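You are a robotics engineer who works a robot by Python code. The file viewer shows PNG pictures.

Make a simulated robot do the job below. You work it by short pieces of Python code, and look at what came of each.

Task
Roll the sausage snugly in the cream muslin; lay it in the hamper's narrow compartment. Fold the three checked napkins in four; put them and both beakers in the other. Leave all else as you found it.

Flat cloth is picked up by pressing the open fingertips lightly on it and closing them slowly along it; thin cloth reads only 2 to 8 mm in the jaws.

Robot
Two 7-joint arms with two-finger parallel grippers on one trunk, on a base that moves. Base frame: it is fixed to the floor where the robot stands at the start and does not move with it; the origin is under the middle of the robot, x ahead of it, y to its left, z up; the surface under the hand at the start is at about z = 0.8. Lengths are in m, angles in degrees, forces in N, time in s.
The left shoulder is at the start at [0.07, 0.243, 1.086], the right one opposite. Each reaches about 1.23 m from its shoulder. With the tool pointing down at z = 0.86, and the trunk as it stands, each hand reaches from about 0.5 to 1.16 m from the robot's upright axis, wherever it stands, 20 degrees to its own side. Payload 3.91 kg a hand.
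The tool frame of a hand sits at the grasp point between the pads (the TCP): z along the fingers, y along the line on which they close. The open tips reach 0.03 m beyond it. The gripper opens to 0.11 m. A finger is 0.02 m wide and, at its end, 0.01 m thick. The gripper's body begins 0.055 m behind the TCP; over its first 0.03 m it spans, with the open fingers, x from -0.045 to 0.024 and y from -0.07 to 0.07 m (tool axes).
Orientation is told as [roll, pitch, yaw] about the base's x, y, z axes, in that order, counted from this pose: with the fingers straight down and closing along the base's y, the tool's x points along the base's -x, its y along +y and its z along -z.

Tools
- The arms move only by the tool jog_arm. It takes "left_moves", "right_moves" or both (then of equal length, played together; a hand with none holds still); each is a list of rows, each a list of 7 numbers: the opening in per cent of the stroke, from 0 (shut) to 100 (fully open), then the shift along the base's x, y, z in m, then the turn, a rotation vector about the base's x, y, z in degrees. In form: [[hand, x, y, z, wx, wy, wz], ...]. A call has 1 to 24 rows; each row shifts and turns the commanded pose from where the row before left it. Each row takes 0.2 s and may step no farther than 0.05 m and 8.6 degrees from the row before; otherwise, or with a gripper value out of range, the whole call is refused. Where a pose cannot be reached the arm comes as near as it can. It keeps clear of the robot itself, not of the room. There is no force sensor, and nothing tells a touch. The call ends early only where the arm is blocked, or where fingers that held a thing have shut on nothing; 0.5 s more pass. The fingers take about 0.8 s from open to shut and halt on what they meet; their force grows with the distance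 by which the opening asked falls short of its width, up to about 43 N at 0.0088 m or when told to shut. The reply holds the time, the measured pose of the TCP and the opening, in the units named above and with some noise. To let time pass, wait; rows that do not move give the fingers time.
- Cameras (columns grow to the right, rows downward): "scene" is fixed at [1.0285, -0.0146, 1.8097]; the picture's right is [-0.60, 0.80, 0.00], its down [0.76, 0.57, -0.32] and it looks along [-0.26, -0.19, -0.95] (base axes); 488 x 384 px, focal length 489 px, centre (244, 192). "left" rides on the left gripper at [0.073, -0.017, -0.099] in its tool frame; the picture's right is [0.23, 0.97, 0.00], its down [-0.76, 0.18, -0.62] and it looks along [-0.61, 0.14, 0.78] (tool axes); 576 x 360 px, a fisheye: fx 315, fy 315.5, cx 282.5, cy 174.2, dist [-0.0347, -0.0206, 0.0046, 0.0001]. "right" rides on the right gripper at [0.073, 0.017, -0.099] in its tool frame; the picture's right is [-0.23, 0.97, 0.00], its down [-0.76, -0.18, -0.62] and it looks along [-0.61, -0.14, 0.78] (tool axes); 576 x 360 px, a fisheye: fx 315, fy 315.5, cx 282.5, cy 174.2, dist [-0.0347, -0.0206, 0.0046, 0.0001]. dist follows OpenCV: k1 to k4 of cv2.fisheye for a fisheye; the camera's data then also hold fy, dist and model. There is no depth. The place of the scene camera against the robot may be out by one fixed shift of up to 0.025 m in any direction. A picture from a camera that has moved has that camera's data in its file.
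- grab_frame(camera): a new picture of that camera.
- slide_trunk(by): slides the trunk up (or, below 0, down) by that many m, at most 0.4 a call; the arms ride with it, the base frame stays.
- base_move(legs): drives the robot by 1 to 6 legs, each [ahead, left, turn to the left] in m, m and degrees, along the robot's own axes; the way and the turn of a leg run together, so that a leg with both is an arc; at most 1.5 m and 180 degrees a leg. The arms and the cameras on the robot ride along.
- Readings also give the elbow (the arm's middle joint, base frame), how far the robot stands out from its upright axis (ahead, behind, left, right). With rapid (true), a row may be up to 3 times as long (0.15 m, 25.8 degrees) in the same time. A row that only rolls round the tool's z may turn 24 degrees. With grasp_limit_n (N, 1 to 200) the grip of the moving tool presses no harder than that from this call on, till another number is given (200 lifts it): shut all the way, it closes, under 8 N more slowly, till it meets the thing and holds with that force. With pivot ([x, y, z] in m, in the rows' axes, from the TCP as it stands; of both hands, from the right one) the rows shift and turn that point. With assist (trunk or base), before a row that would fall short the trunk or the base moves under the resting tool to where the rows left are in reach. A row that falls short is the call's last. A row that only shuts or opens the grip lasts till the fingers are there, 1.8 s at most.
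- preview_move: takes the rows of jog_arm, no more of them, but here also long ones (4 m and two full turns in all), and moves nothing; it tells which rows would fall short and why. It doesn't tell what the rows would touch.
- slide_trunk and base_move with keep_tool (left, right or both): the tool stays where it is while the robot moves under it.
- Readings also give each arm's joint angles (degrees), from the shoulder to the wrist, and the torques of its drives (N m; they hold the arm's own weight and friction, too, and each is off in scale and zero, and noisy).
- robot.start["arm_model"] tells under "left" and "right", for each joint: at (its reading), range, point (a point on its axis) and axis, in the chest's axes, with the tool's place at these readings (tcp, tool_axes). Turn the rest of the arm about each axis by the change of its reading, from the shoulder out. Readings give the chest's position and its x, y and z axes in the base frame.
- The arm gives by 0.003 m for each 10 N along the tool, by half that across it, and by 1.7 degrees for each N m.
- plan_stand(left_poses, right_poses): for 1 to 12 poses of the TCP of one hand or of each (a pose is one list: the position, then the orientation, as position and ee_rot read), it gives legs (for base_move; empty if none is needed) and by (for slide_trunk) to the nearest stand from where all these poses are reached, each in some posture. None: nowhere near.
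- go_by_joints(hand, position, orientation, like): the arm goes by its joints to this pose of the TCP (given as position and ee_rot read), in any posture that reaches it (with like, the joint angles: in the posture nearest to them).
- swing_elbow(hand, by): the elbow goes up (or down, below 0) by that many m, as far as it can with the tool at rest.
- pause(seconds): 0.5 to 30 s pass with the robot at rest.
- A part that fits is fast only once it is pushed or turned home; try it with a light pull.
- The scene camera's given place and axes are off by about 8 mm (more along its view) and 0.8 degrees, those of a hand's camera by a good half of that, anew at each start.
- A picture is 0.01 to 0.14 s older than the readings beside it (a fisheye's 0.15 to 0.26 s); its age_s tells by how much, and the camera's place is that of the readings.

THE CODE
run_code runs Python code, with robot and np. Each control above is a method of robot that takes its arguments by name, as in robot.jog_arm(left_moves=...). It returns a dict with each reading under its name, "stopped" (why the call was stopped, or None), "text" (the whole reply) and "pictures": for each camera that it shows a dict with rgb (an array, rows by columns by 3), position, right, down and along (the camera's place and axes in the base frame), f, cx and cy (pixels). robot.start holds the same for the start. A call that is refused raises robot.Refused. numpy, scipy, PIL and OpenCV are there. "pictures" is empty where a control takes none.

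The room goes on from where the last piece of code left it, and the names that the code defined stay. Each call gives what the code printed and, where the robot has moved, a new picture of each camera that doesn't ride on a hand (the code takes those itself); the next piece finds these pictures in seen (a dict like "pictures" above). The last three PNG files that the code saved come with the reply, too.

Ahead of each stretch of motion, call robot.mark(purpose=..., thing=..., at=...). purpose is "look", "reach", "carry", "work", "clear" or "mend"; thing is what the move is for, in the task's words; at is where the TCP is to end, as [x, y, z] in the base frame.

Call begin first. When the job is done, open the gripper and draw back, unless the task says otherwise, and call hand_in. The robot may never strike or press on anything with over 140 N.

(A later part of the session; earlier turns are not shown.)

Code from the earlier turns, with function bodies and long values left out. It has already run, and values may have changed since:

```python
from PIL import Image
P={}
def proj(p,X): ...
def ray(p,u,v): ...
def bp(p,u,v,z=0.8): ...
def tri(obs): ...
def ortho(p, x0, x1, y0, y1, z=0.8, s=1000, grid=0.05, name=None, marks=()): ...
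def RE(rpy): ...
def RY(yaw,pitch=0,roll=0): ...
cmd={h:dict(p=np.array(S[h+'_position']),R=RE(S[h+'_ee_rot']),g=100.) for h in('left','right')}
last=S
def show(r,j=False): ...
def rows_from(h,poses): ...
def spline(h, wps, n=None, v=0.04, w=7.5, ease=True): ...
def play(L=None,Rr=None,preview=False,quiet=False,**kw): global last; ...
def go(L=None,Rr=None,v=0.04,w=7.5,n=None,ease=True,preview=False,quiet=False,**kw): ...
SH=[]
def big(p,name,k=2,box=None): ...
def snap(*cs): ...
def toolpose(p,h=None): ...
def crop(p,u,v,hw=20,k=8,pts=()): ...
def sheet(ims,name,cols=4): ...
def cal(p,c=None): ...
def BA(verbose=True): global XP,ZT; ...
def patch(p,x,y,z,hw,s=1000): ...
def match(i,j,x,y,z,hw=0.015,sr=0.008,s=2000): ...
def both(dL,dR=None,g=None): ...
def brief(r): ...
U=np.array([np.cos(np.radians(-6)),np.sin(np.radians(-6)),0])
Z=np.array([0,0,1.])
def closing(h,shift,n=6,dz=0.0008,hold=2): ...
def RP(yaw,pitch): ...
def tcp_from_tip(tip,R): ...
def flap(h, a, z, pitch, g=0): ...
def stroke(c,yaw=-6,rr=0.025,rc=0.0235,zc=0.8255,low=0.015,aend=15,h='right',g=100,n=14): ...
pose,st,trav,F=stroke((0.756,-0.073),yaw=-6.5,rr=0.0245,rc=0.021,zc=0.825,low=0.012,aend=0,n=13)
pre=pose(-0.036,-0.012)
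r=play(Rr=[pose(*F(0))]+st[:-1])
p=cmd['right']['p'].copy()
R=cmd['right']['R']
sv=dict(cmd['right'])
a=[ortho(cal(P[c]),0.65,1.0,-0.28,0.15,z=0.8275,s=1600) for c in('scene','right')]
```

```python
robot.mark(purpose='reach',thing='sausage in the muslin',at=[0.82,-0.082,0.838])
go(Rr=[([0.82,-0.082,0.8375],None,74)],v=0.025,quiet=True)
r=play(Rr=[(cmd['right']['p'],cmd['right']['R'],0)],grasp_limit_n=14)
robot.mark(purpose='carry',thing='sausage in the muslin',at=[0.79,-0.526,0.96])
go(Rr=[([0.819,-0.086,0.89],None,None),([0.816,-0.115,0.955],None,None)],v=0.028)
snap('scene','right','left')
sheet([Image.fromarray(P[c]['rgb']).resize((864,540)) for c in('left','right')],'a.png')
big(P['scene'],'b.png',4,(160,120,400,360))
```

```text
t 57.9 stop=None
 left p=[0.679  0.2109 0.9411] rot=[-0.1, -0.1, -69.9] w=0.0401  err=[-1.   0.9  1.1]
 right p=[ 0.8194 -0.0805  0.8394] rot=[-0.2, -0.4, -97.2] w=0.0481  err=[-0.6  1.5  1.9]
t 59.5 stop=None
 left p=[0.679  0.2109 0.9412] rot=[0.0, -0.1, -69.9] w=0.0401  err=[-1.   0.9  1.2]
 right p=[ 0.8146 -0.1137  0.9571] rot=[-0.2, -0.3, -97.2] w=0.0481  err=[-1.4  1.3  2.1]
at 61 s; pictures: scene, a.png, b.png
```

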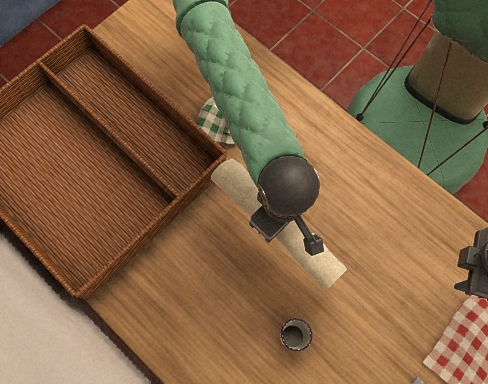

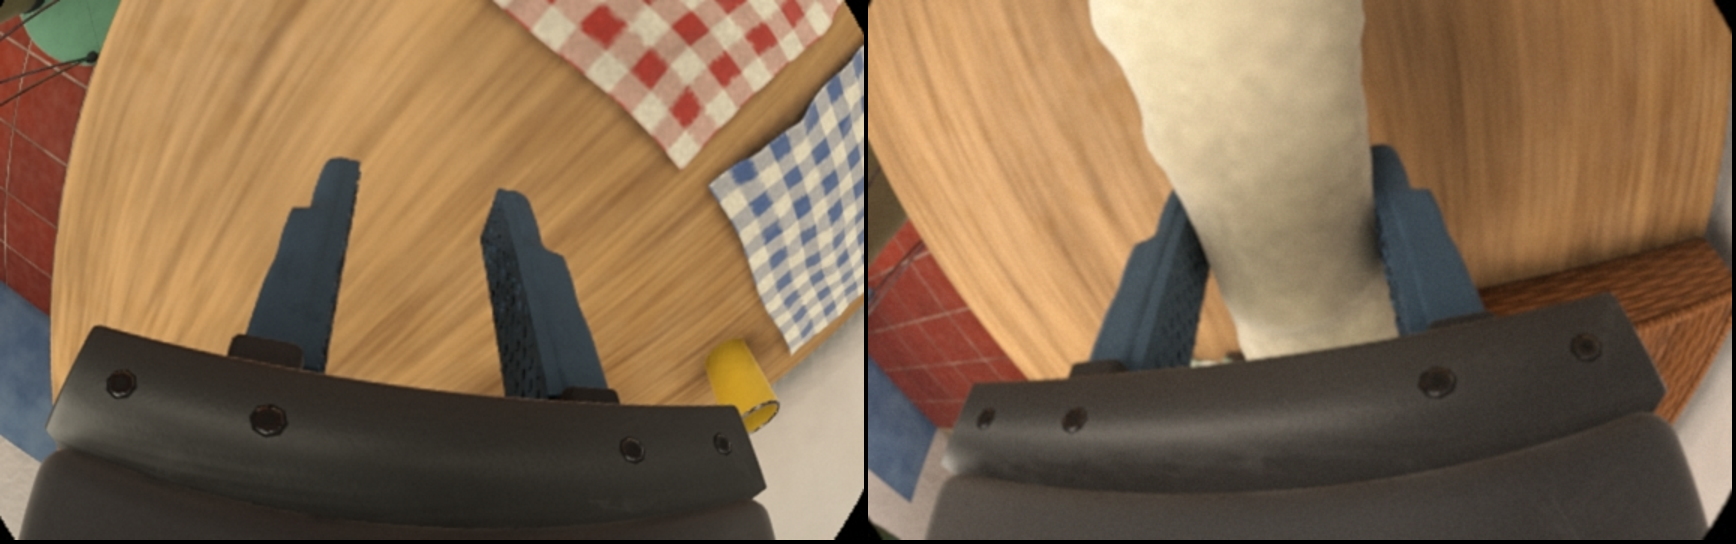

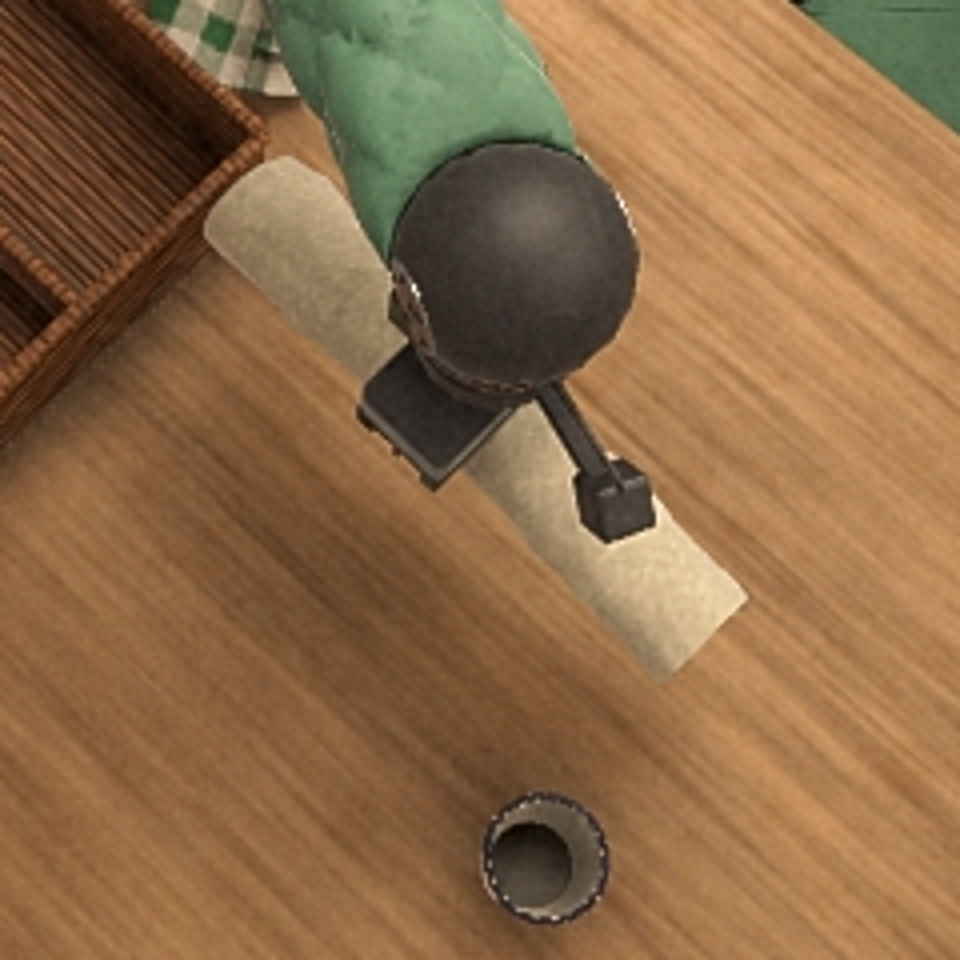

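```python
robot.mark(purpose='carry',thing='sausage in the muslin',at=[0.778,-0.526,0.848])
go(Rr=[([0.812,-0.2,0.985],RP(-97,0),None),([0.8,-0.46,0.98],RP(-96.2,0),None),([0.798,-0.526,0.935],RP(-96.2,0),None)],v=0.04)
snap('scene','right')
big(P['right'],'a.png',2)
sheet([ortho(cal(P[c]),0.62,1.0,-0.83,-0.25,z=0.885,s=1400) for c in('scene','right')],'b.png')
```

```text
t 64.0 stop=None
 left p=[0.6791 0.2089 0.9415] rot=[0.0, 0.0, -69.9] w=0.0401  err=[-0.9 -1.1  1.5]
 right p=[ 0.7976 -0.5248  0.9371] rot=[-0.1, -0.1, -96.2] w=0.0481  err=[-0.4  1.2  2.1]
at 64 s; pictures: scene, a.png, b.png
```

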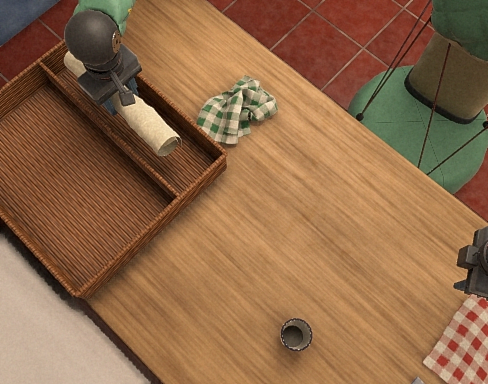

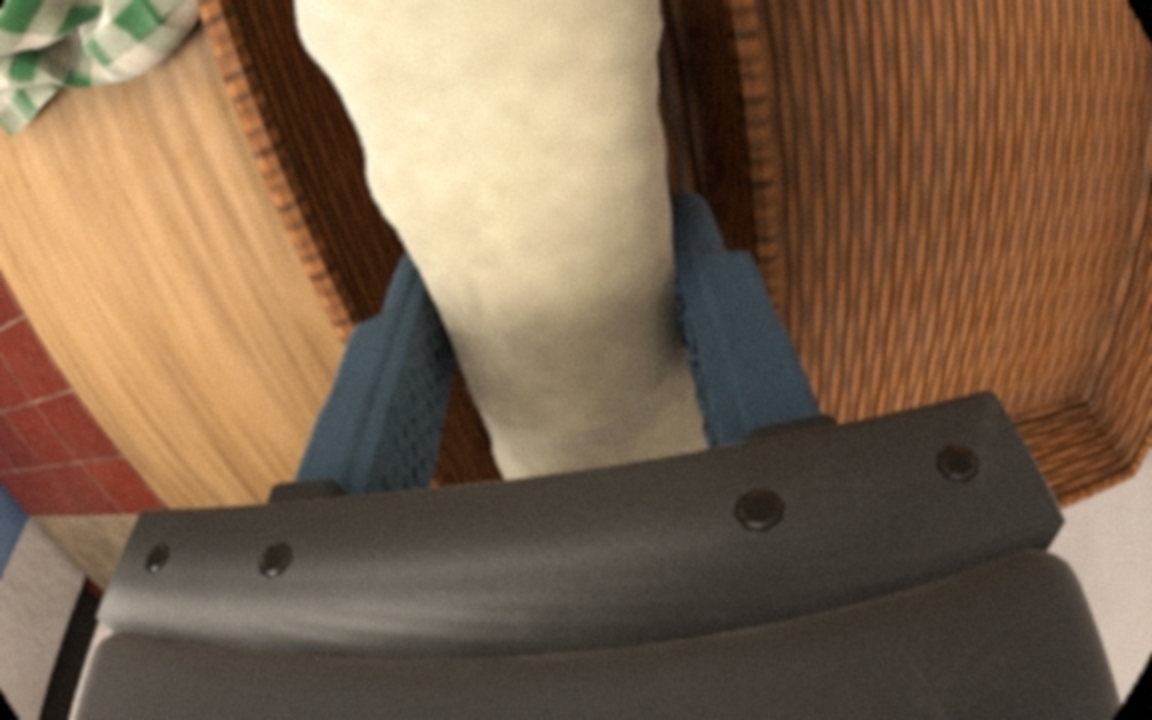

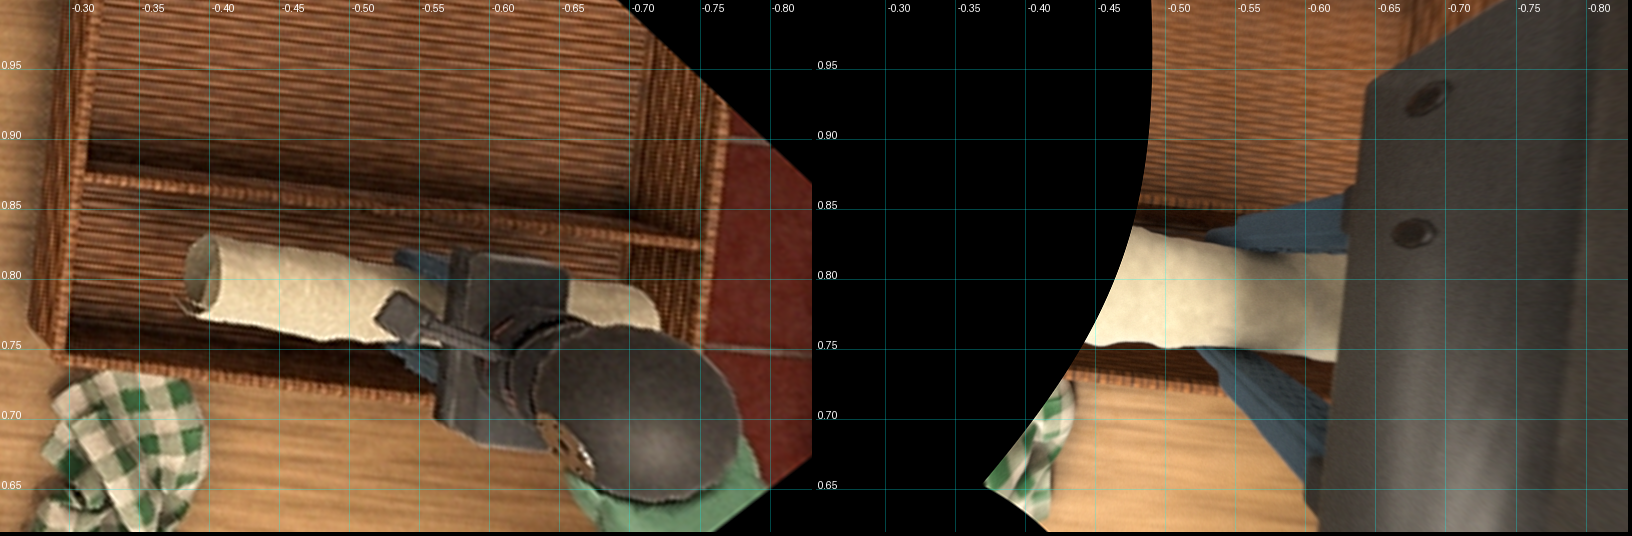

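```python
robot.mark(purpose='carry',thing='sausage in the muslin',at=[0.779,-0.526,0.848])
go(Rr=[([0.803,-0.527,0.892],None,None),([0.792,-0.526,0.868],None,None),([0.780,-0.525,0.8485],None,None)],v=0.016,quiet=True); brief(last)
snap('scene','right')
big(P['right'],'a.png',2); big(P['scene'],'b.png',5,(30,20,230,200))
```

```text
l z=0.9414 e=[-0.9 -0.9  1.4] tq=[40.51, -3.44, 31.98, -2.6] w=0.0401 | r z=0.8502 e=[-1.3  1.5  1.7] tq=[34.15, 3.92, 21.11, -0.25] w=0.0481
at 66 s; pictures: scene, a.png, b.png
```

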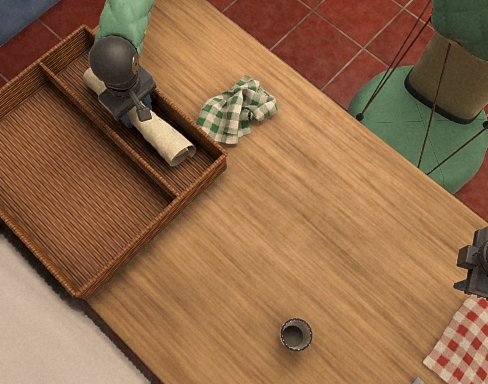

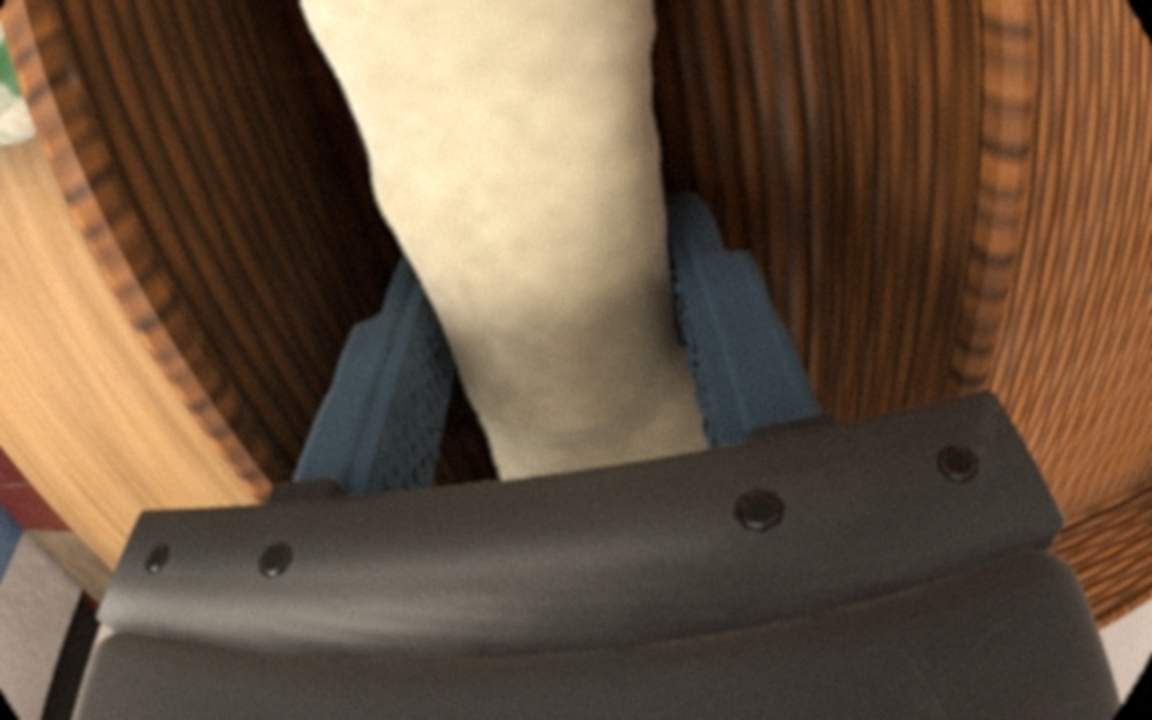

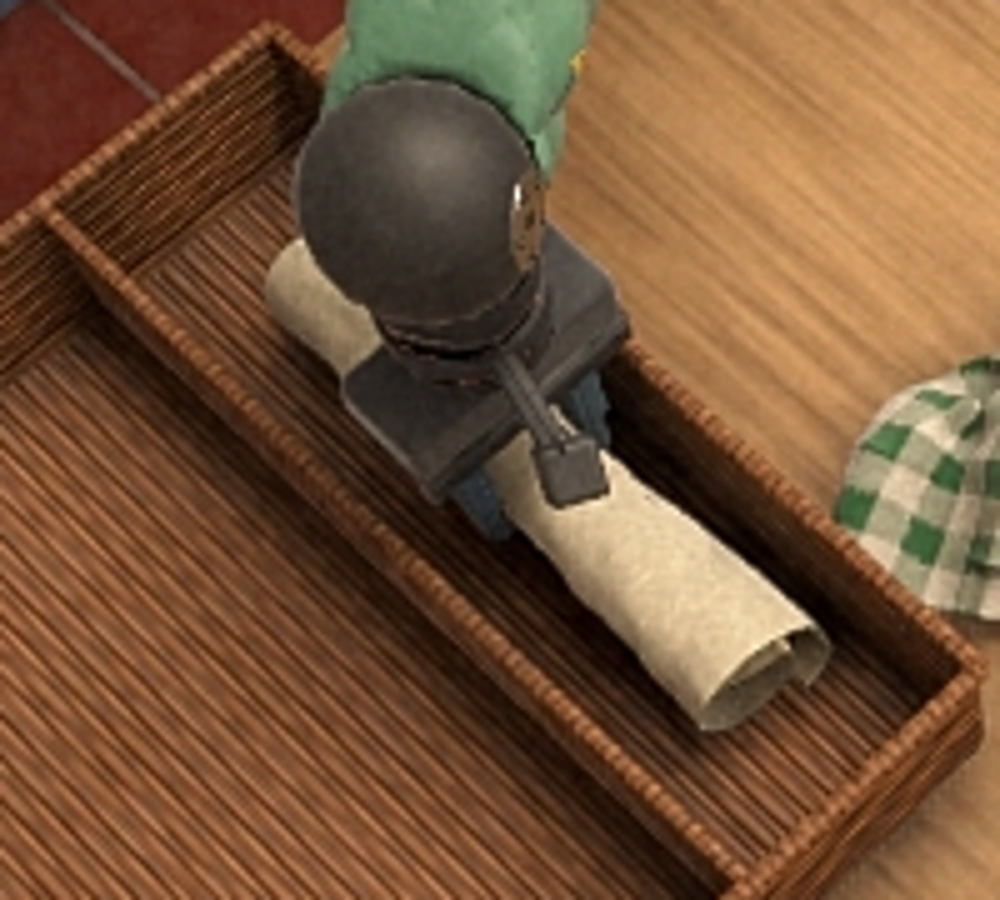

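```python
for i in range(2):
    r=go(Rr=[(cmd['right']['p']+np.array([-0.001,0,-0.0035]),None,None)],n=1,quiet=True); brief(r)
    if r['right_position'][2]-cmd['right']['p'][2]>0.003: break
snap('scene','right')
big(P['scene'],'b.png',5,(30,20,230,200))
```

```text
l z=0.9414 e=[-0.9 -1.1  1.4] tq=[40.59, -3.68, 32.57, -3.28] w=0.0401 | r z=0.8467 e=[-1.2  1.5  1.7] tq=[34.62, 4.89, 21.64, 0.4] w=0.0481
l z=0.9416 e=[-1.1 -0.9  1.6] tq=[39.75, -3.0, 31.87, -4.42] w=0.0401 | r z=0.8452 e=[-1.1  1.7  3.7] tq=[30.62, 3.91, 18.67, 0.33] w=0.0481
at 67 s; pictures: scene, b.png
```

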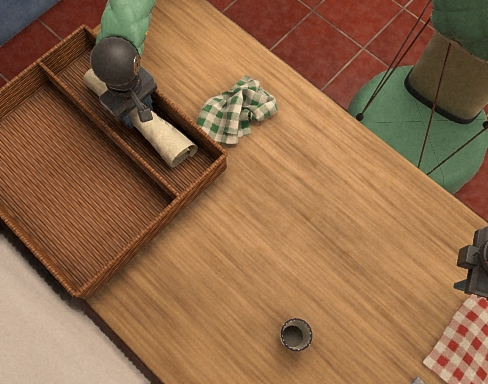

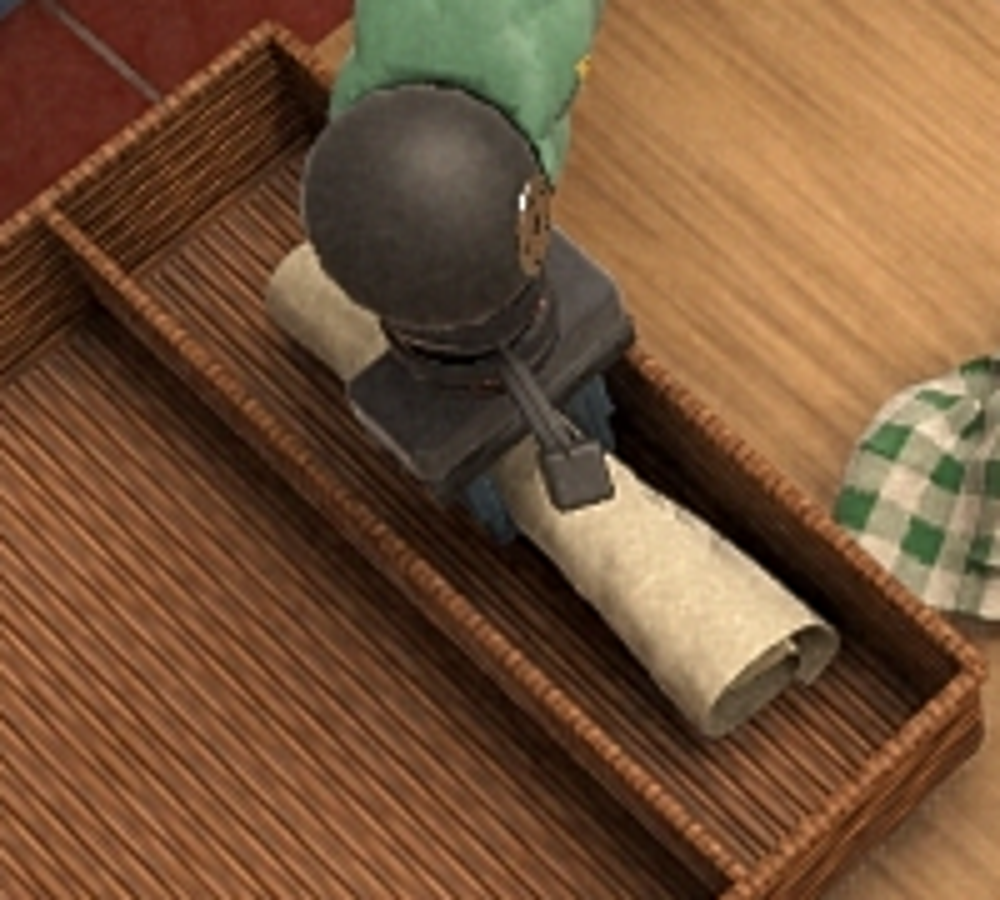

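```python
p=cmd['right']['p'].copy(); R=cmd['right']['R']
robot.mark(purpose='clear',thing='sausage in the muslin',at=[0.781,-0.525,0.93])
play(Rr=[(p+Z*0.001,R,0),(p+Z*0.002,R,51)][1:],quiet=True)
play(Rr=[(p+np.array([0.002,0,0.002]),R,57),(p+np.array([0.003,0,0.008]),R,57),(p+np.array([0.004,0,0.025]),R,57),(p+np.array([0.004,0,0.055]),R,57),(p+np.array([0.003,0.003,0.09]),R,57)],quiet=True)
snap('scene','right'); a=P['right']
robot.mark(purpose='reach',thing='green checked napkin',at=[0.63,-0.28,0.95])
go(Rr=[([0.73,-0.43,0.96],None,57),([0.63,-0.28,0.95],None,57)])
snap('scene','right')
big(P['right'],'a.png',2.5); big(P['scene'],'b.png',5,(30,20,230,200))
big(SH[-4],'c.png',10,(185,65,290,155))
print(len(SH))
```

```text
t 72.0 stop=None
 left p=[0.679  0.2094 0.9414] rot=[0.0, -0.1, -69.9] w=0.0401  err=[-1.  -0.6  1.4]
 right p=[ 0.6289 -0.2783  0.9523] rot=[-0.2, -0.1, -96.3] w=0.0631  err=[-1.1  1.7  2.3]
56
at 72 s; pictures: scene, a.png, b.png, c.png
```

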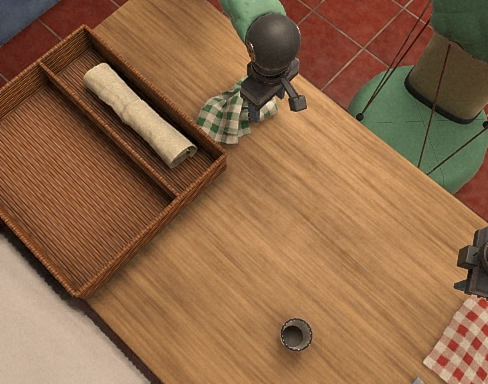

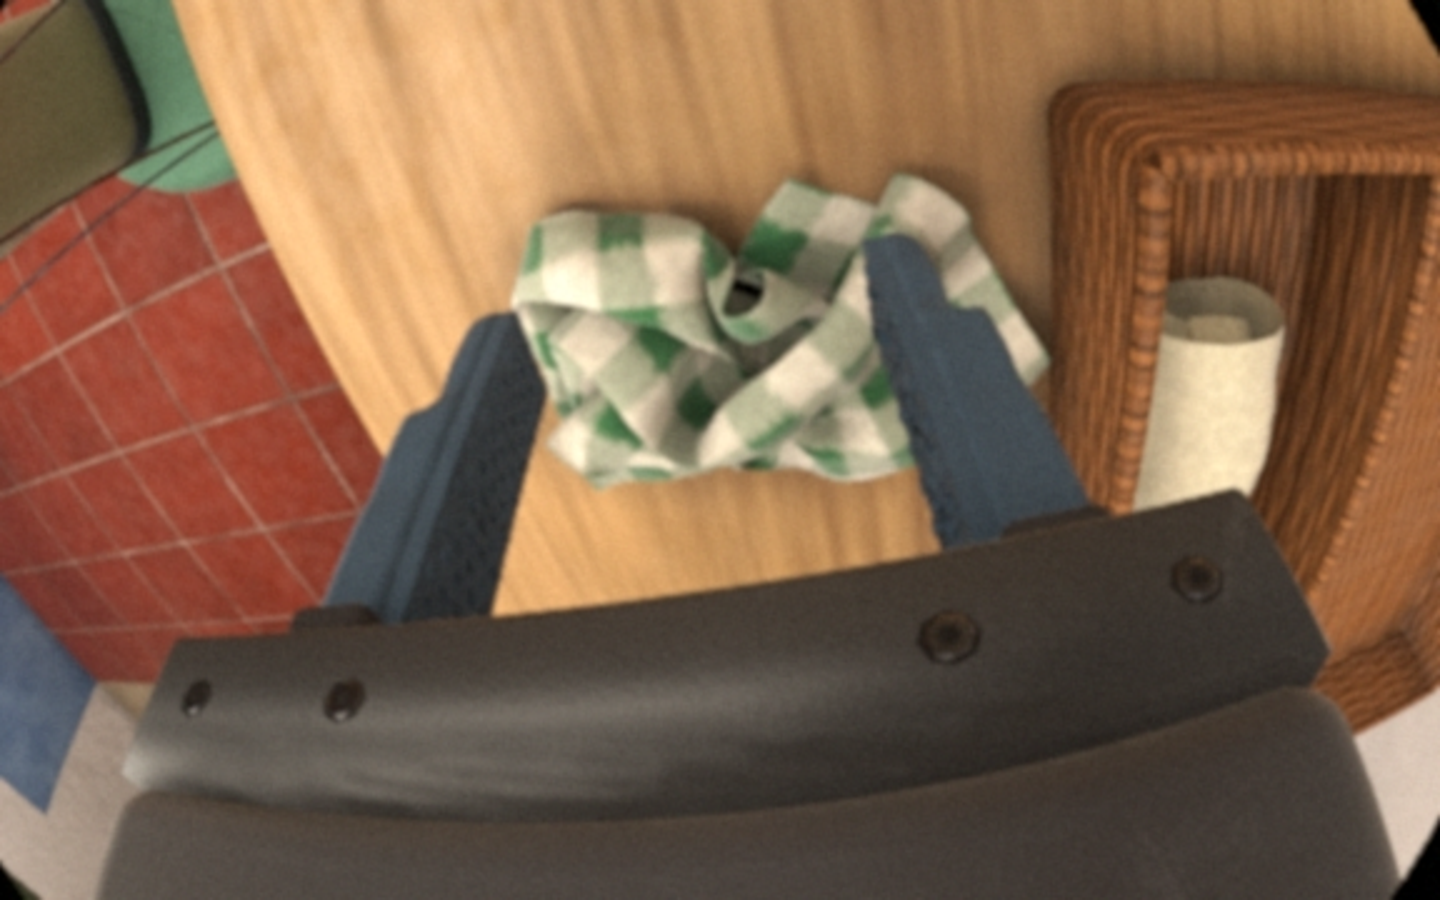

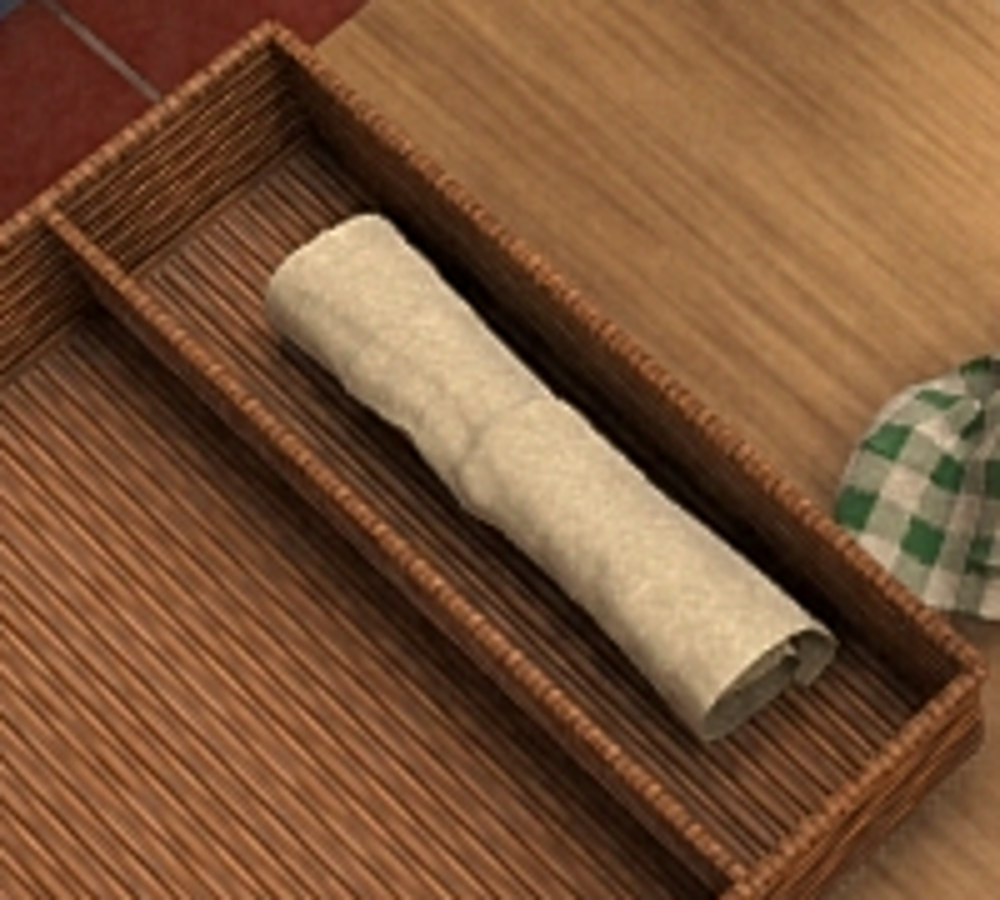

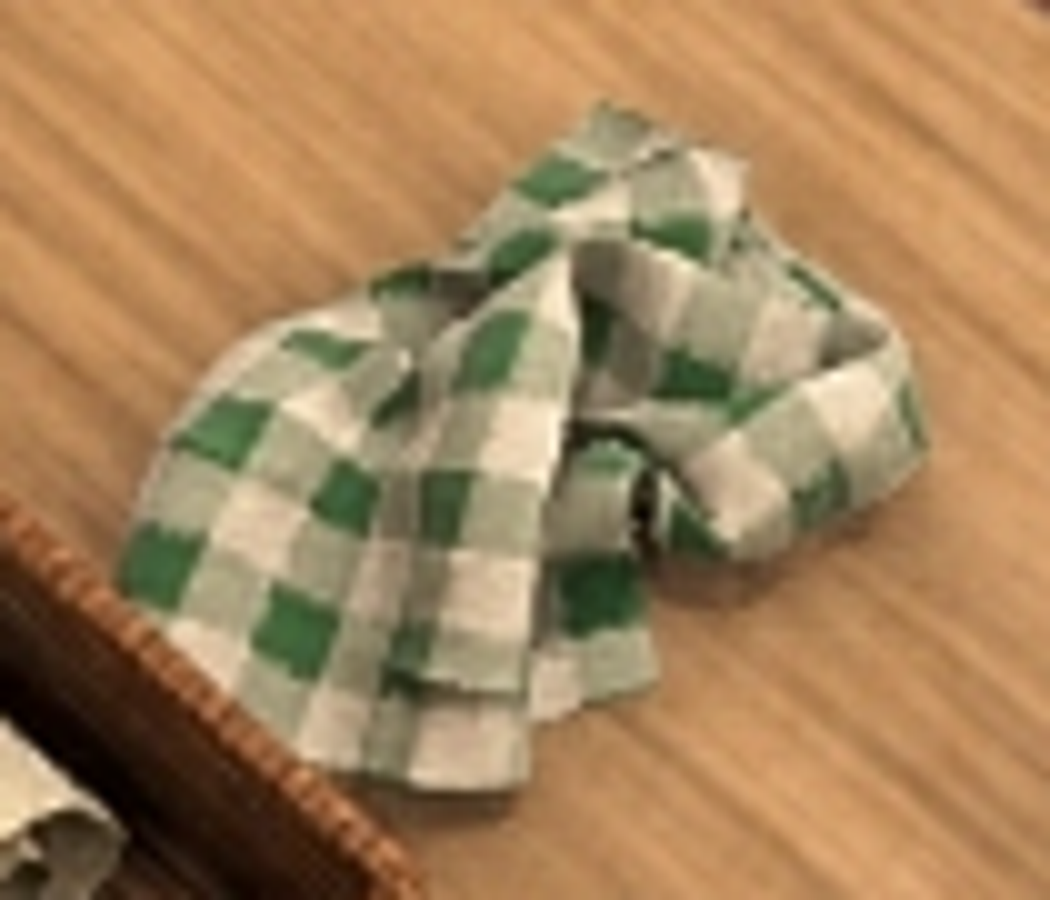

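```python
c0=np.array([0.63,-0.355,0.82]); ims=[]
for p in SH:
    if p['cam']=='scene': continue
    uv=proj(cal(p),c0)
    if 20<uv[0]<556 and 0<uv[1]<250: print(p['id'],p['cam'],uv.round(),p['position'])
def avg(c,n=6):
    fr=[robot.grab_frame(camera=c)['pictures'][c]['rgb'].astype(np.float32) for _ in range(n)]
    p=snap(c)[0]; p['rgb']=np.clip(np.mean(fr+[p['rgb']],0),0,255).astype(np.uint8); return p
def sharp(im,r=5,pc=120):
    from PIL import ImageFilter
    return im.filter(ImageFilter.UnsharpMask(r,pc,0))
p=avg('right')
sharp(Image.fromarray(p['rgb']).crop((190,55,430,210)).resize((1440,930),Image.BICUBIC),8).save('a.png')
ims=[sharp(ortho(cal(SH[i]),0.5,0.76,-0.46,-0.25,z=0.82,s=3000,grid=0.05)) for i in (8,56,21)]
sheet(ims,'b.png')
```

```text
21 right [ 71. 180.] [ 0.5797 -0.116   1.0287]
27 right [ 72. 176.] [ 0.5535 -0.113   1.0203]
55 right [311. 141.] [ 0.6545 -0.2067  1.0517]
at 72 s; pictures: a.png, b.png
```

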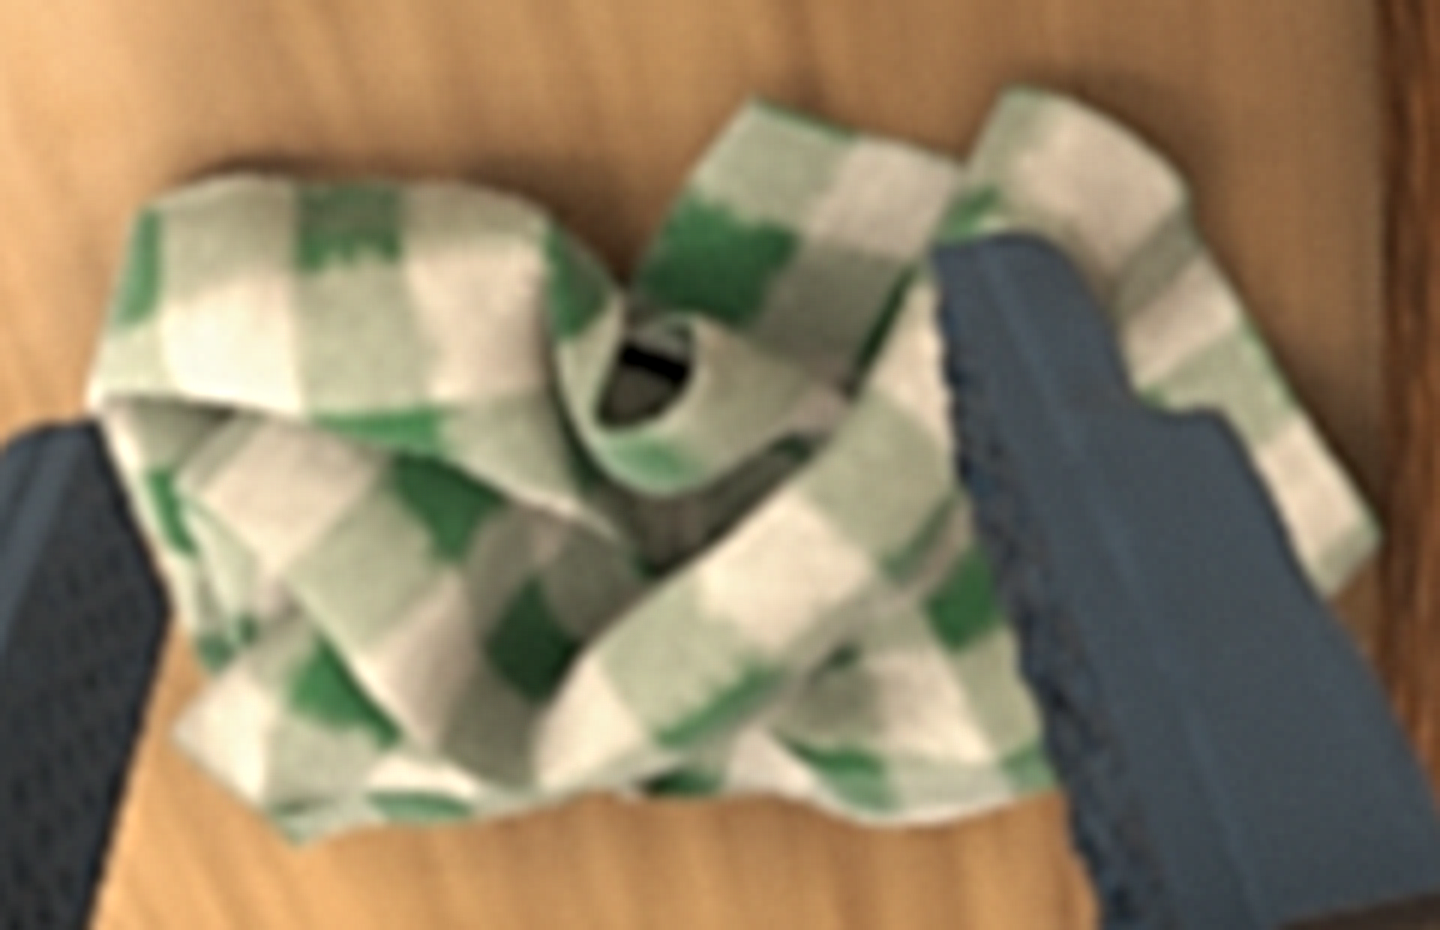

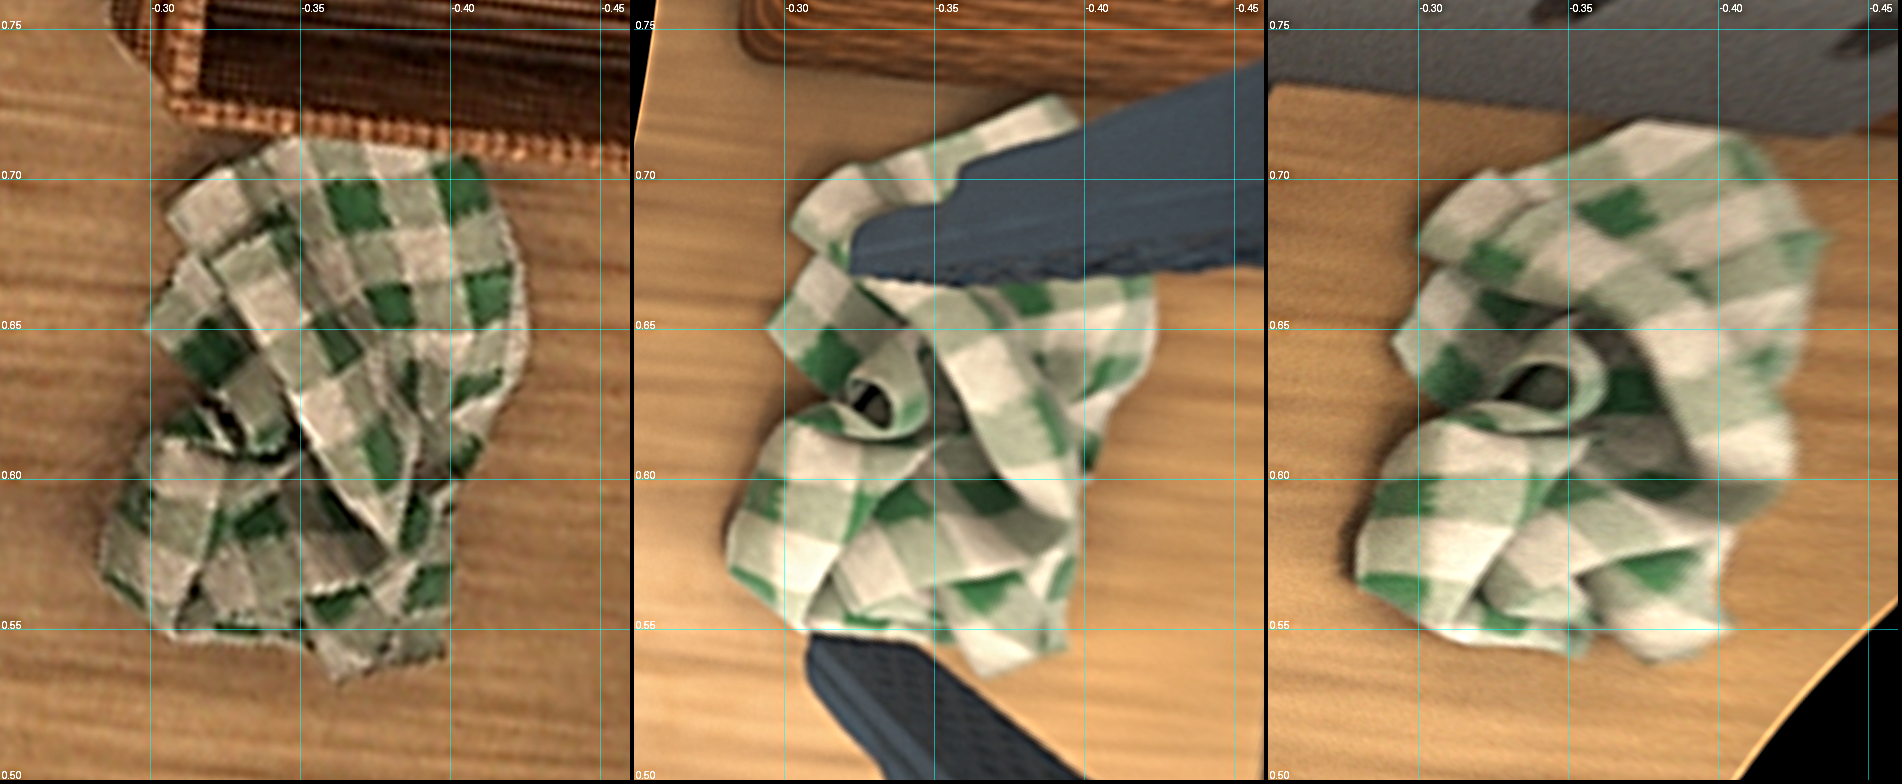

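```python
def T(*obs):
    X,res=tri([(cal(SH[i]),u,v) for i,u,v in obs]); print(X,np.round(np.abs(res).max(),1)); return X
c=T((52,259.3,80.7),(56,218.2,177.5))
T((52,244.5,74.5),(56,239.2,195.3))
ims=[]
for i in (10,21,24,27,52,56):
    uv=proj(cal(SH[i]),c+np.array([0.015,0,0])); hw=18 if SH[i]['cam']=='scene' else 36
    ims.append(sharp(crop(SH[i],uv[0],uv[1],hw=hw,k=288//hw,pts=[proj(cal(SH[i]),c)]),6,80))
sheet(ims,'a.png',3)
```

```text
[ 0.5414 -0.356   0.8354] 0.5
[ 0.5385 -0.4016  0.8116] 1.2
at 72 s; pictures: a.png
```

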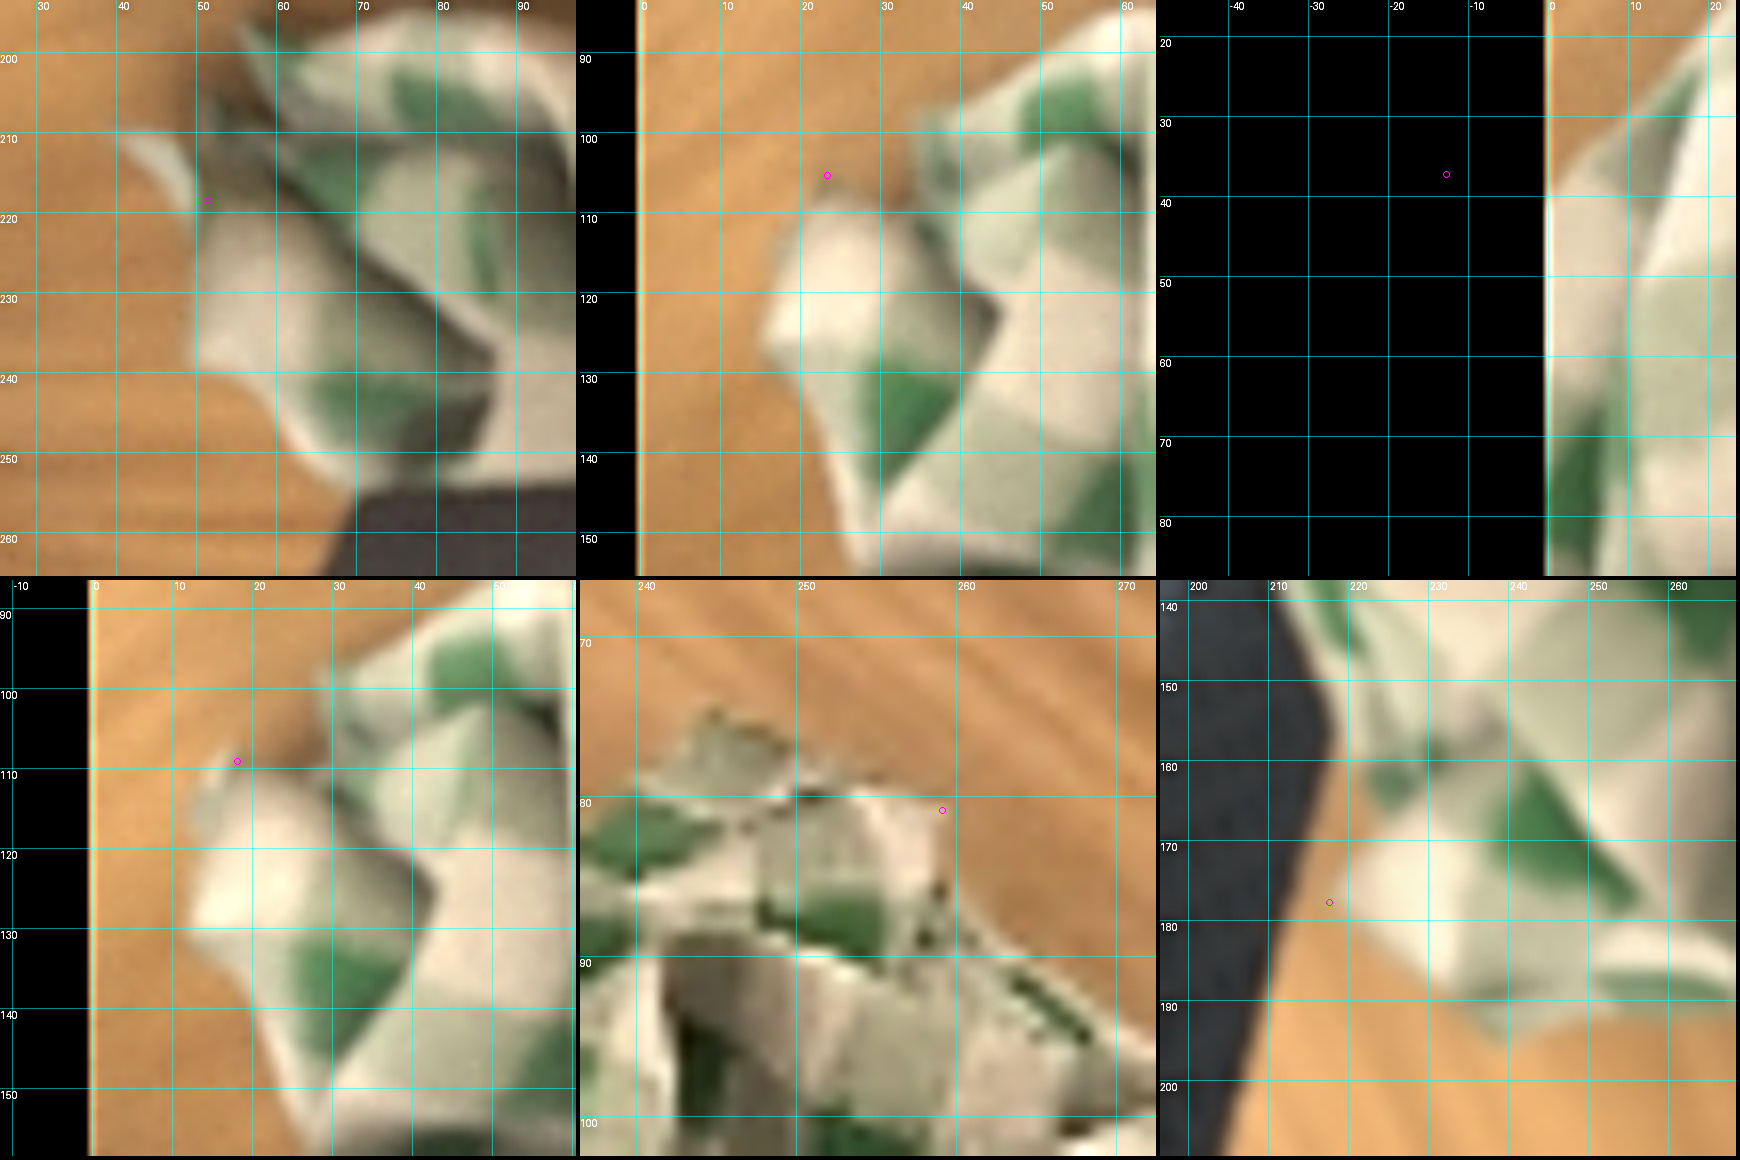

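```python
T((52,249.6+0,131.5-0),(56,190+755/6-.5,55+98/6-.5))
robot.mark(purpose='reach',thing='green checked napkin',at=[0.65,-0.312,0.828])
go(Rr=[([0.649,-0.311,0.89],RP(-91,0),28),([0.651,-0.313,0.852],RP(-91,0),27)],v=0.03)
p=avg('right',3)
t,M,w=toolpose(p)
pts=[proj(cal(p),np.r_[(t+M@np.array([a,s*(w/2+b),0.03]))[:2],0.812]) for a in(-.01,.01) for b in(0,0.01) for s in(-1,1)]
sharp(crop(p,290,130,hw=110,k=4,pts=pts)).save('a.png')
```

```text
[ 0.6508 -0.2971  0.8196] 3.9
t 73.5 stop=None
 left p=[0.6791 0.2092 0.9415] rot=[0.0, -0.1, -69.9] w=0.0401  err=[-0.9 -0.8  1.5]
 right p=[ 0.6496 -0.3111  0.8539] rot=[-0.1, -0.3, -91.0] w=0.0451  err=[-1.4  1.9  1.9]
at 74 s; pictures: scene, a.png
```

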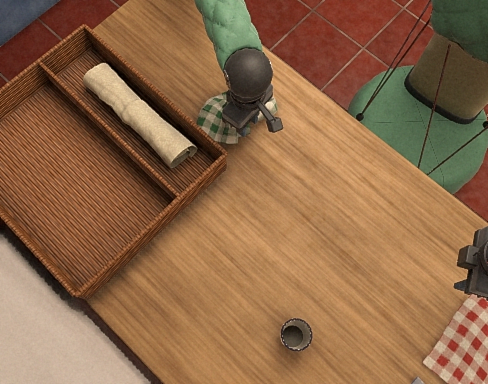

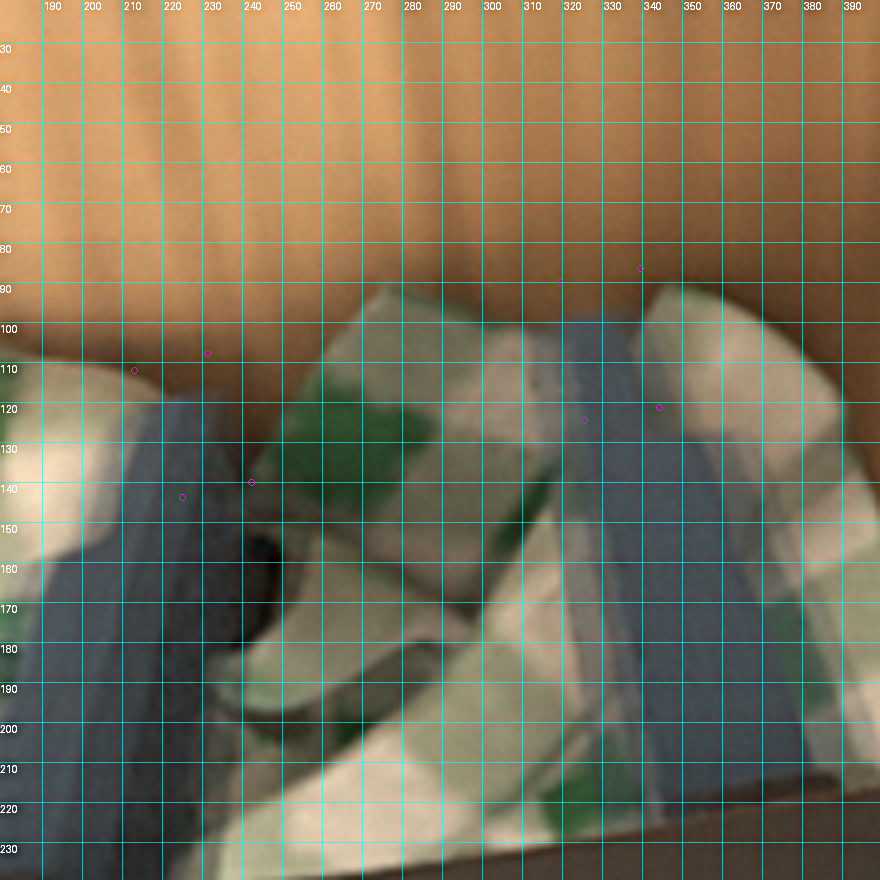

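```python
p=avg('right',3)
t,M,w=toolpose(p); w=0.03
X=T((56,190+755/6-.5,55+98/6-.5),(p['id'],276,90.5))
pts=[proj(cal(p),np.r_[(t+M@np.array([a,s*(w/2+b),0.03]))[:2],0.812]) for a in(-.01,.01) for b in(0,0.01) for s in(-1,1)]
sharp(crop(p,290,130,hw=110,k=4,pts=pts)).save('a.png')
sharp(ortho(cal(p),0.58,0.72,-0.39,-0.27,z=0.812,s=5000,grid=0.01)).save('b.png')
```

```text
[ 0.6515 -0.2966  0.8127] 0.3
at 74 s; pictures: a.png, b.png
```

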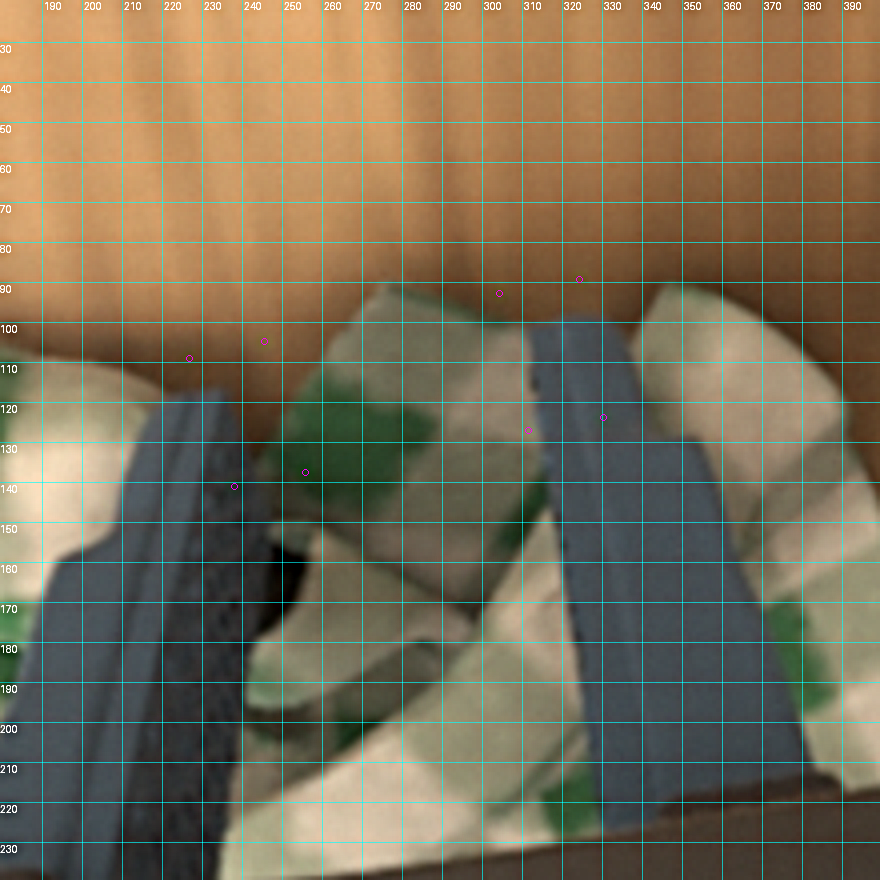

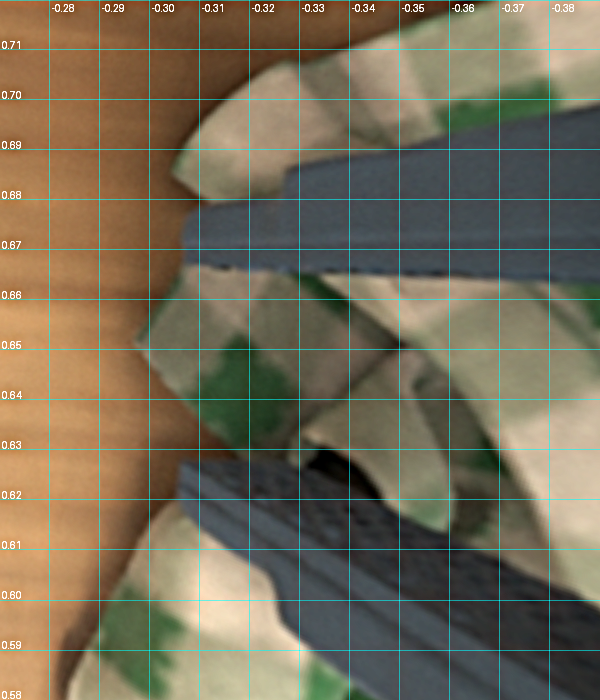

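```python
robot.mark(purpose='reach',thing='green checked napkin',at=[0.651,-0.313,0.831])
go(Rr=[([0.6515,-0.3145,0.8272],None,24)],n=4,quiet=True,grasp_limit_n=200); brief(last)
r=play(Rr=closing('right',[0,0,0],n=4,dz=0.0003,hold=3),quiet=True); brief(r)
robot.mark(purpose='work',thing='green checked napkin',at=[0.68,-0.12,1.22])
go(Rr=[([0.65,-0.305,0.87],None,None),([0.645,-0.27,0.96],None,None)],v=0.03)
snap('scene','right'); big(P['right'],'a.png',2); big(P['scene'],'b.png',5,(170,20,350,200))
```

```text
l z=0.9417 e=[-1.3 -0.5  1.7] tq=[39.73, -3.81, 31.62, -3.49] w=0.0401 | r z=0.8312 e=[-1.3  2.2  4. ] tq=[27.19, 2.34, 15.64, 0.79] w=0.0270
l z=0.9415 e=[-1.  -0.4  1.5] tq=[40.16, -2.09, 31.57, -3.2] w=0.0401 | r z=0.8311 e=[-1.1  2.3  3.6] tq=[26.87, 3.9, 15.54, 0.43] w=0.0009
t 79.4 stop=None
 left p=[0.679  0.2096 0.9415] rot=[0.0, -0.1, -69.9] w=0.0401  err=[-1.  -0.4  1.5]
 right p=[ 0.6438 -0.2681  0.9622] rot=[-0.1, -0.2, -91.0] w=0.0009  err=[-1.2  1.9  2.2]
at 79 s; pictures: scene, a.png, b.png
```

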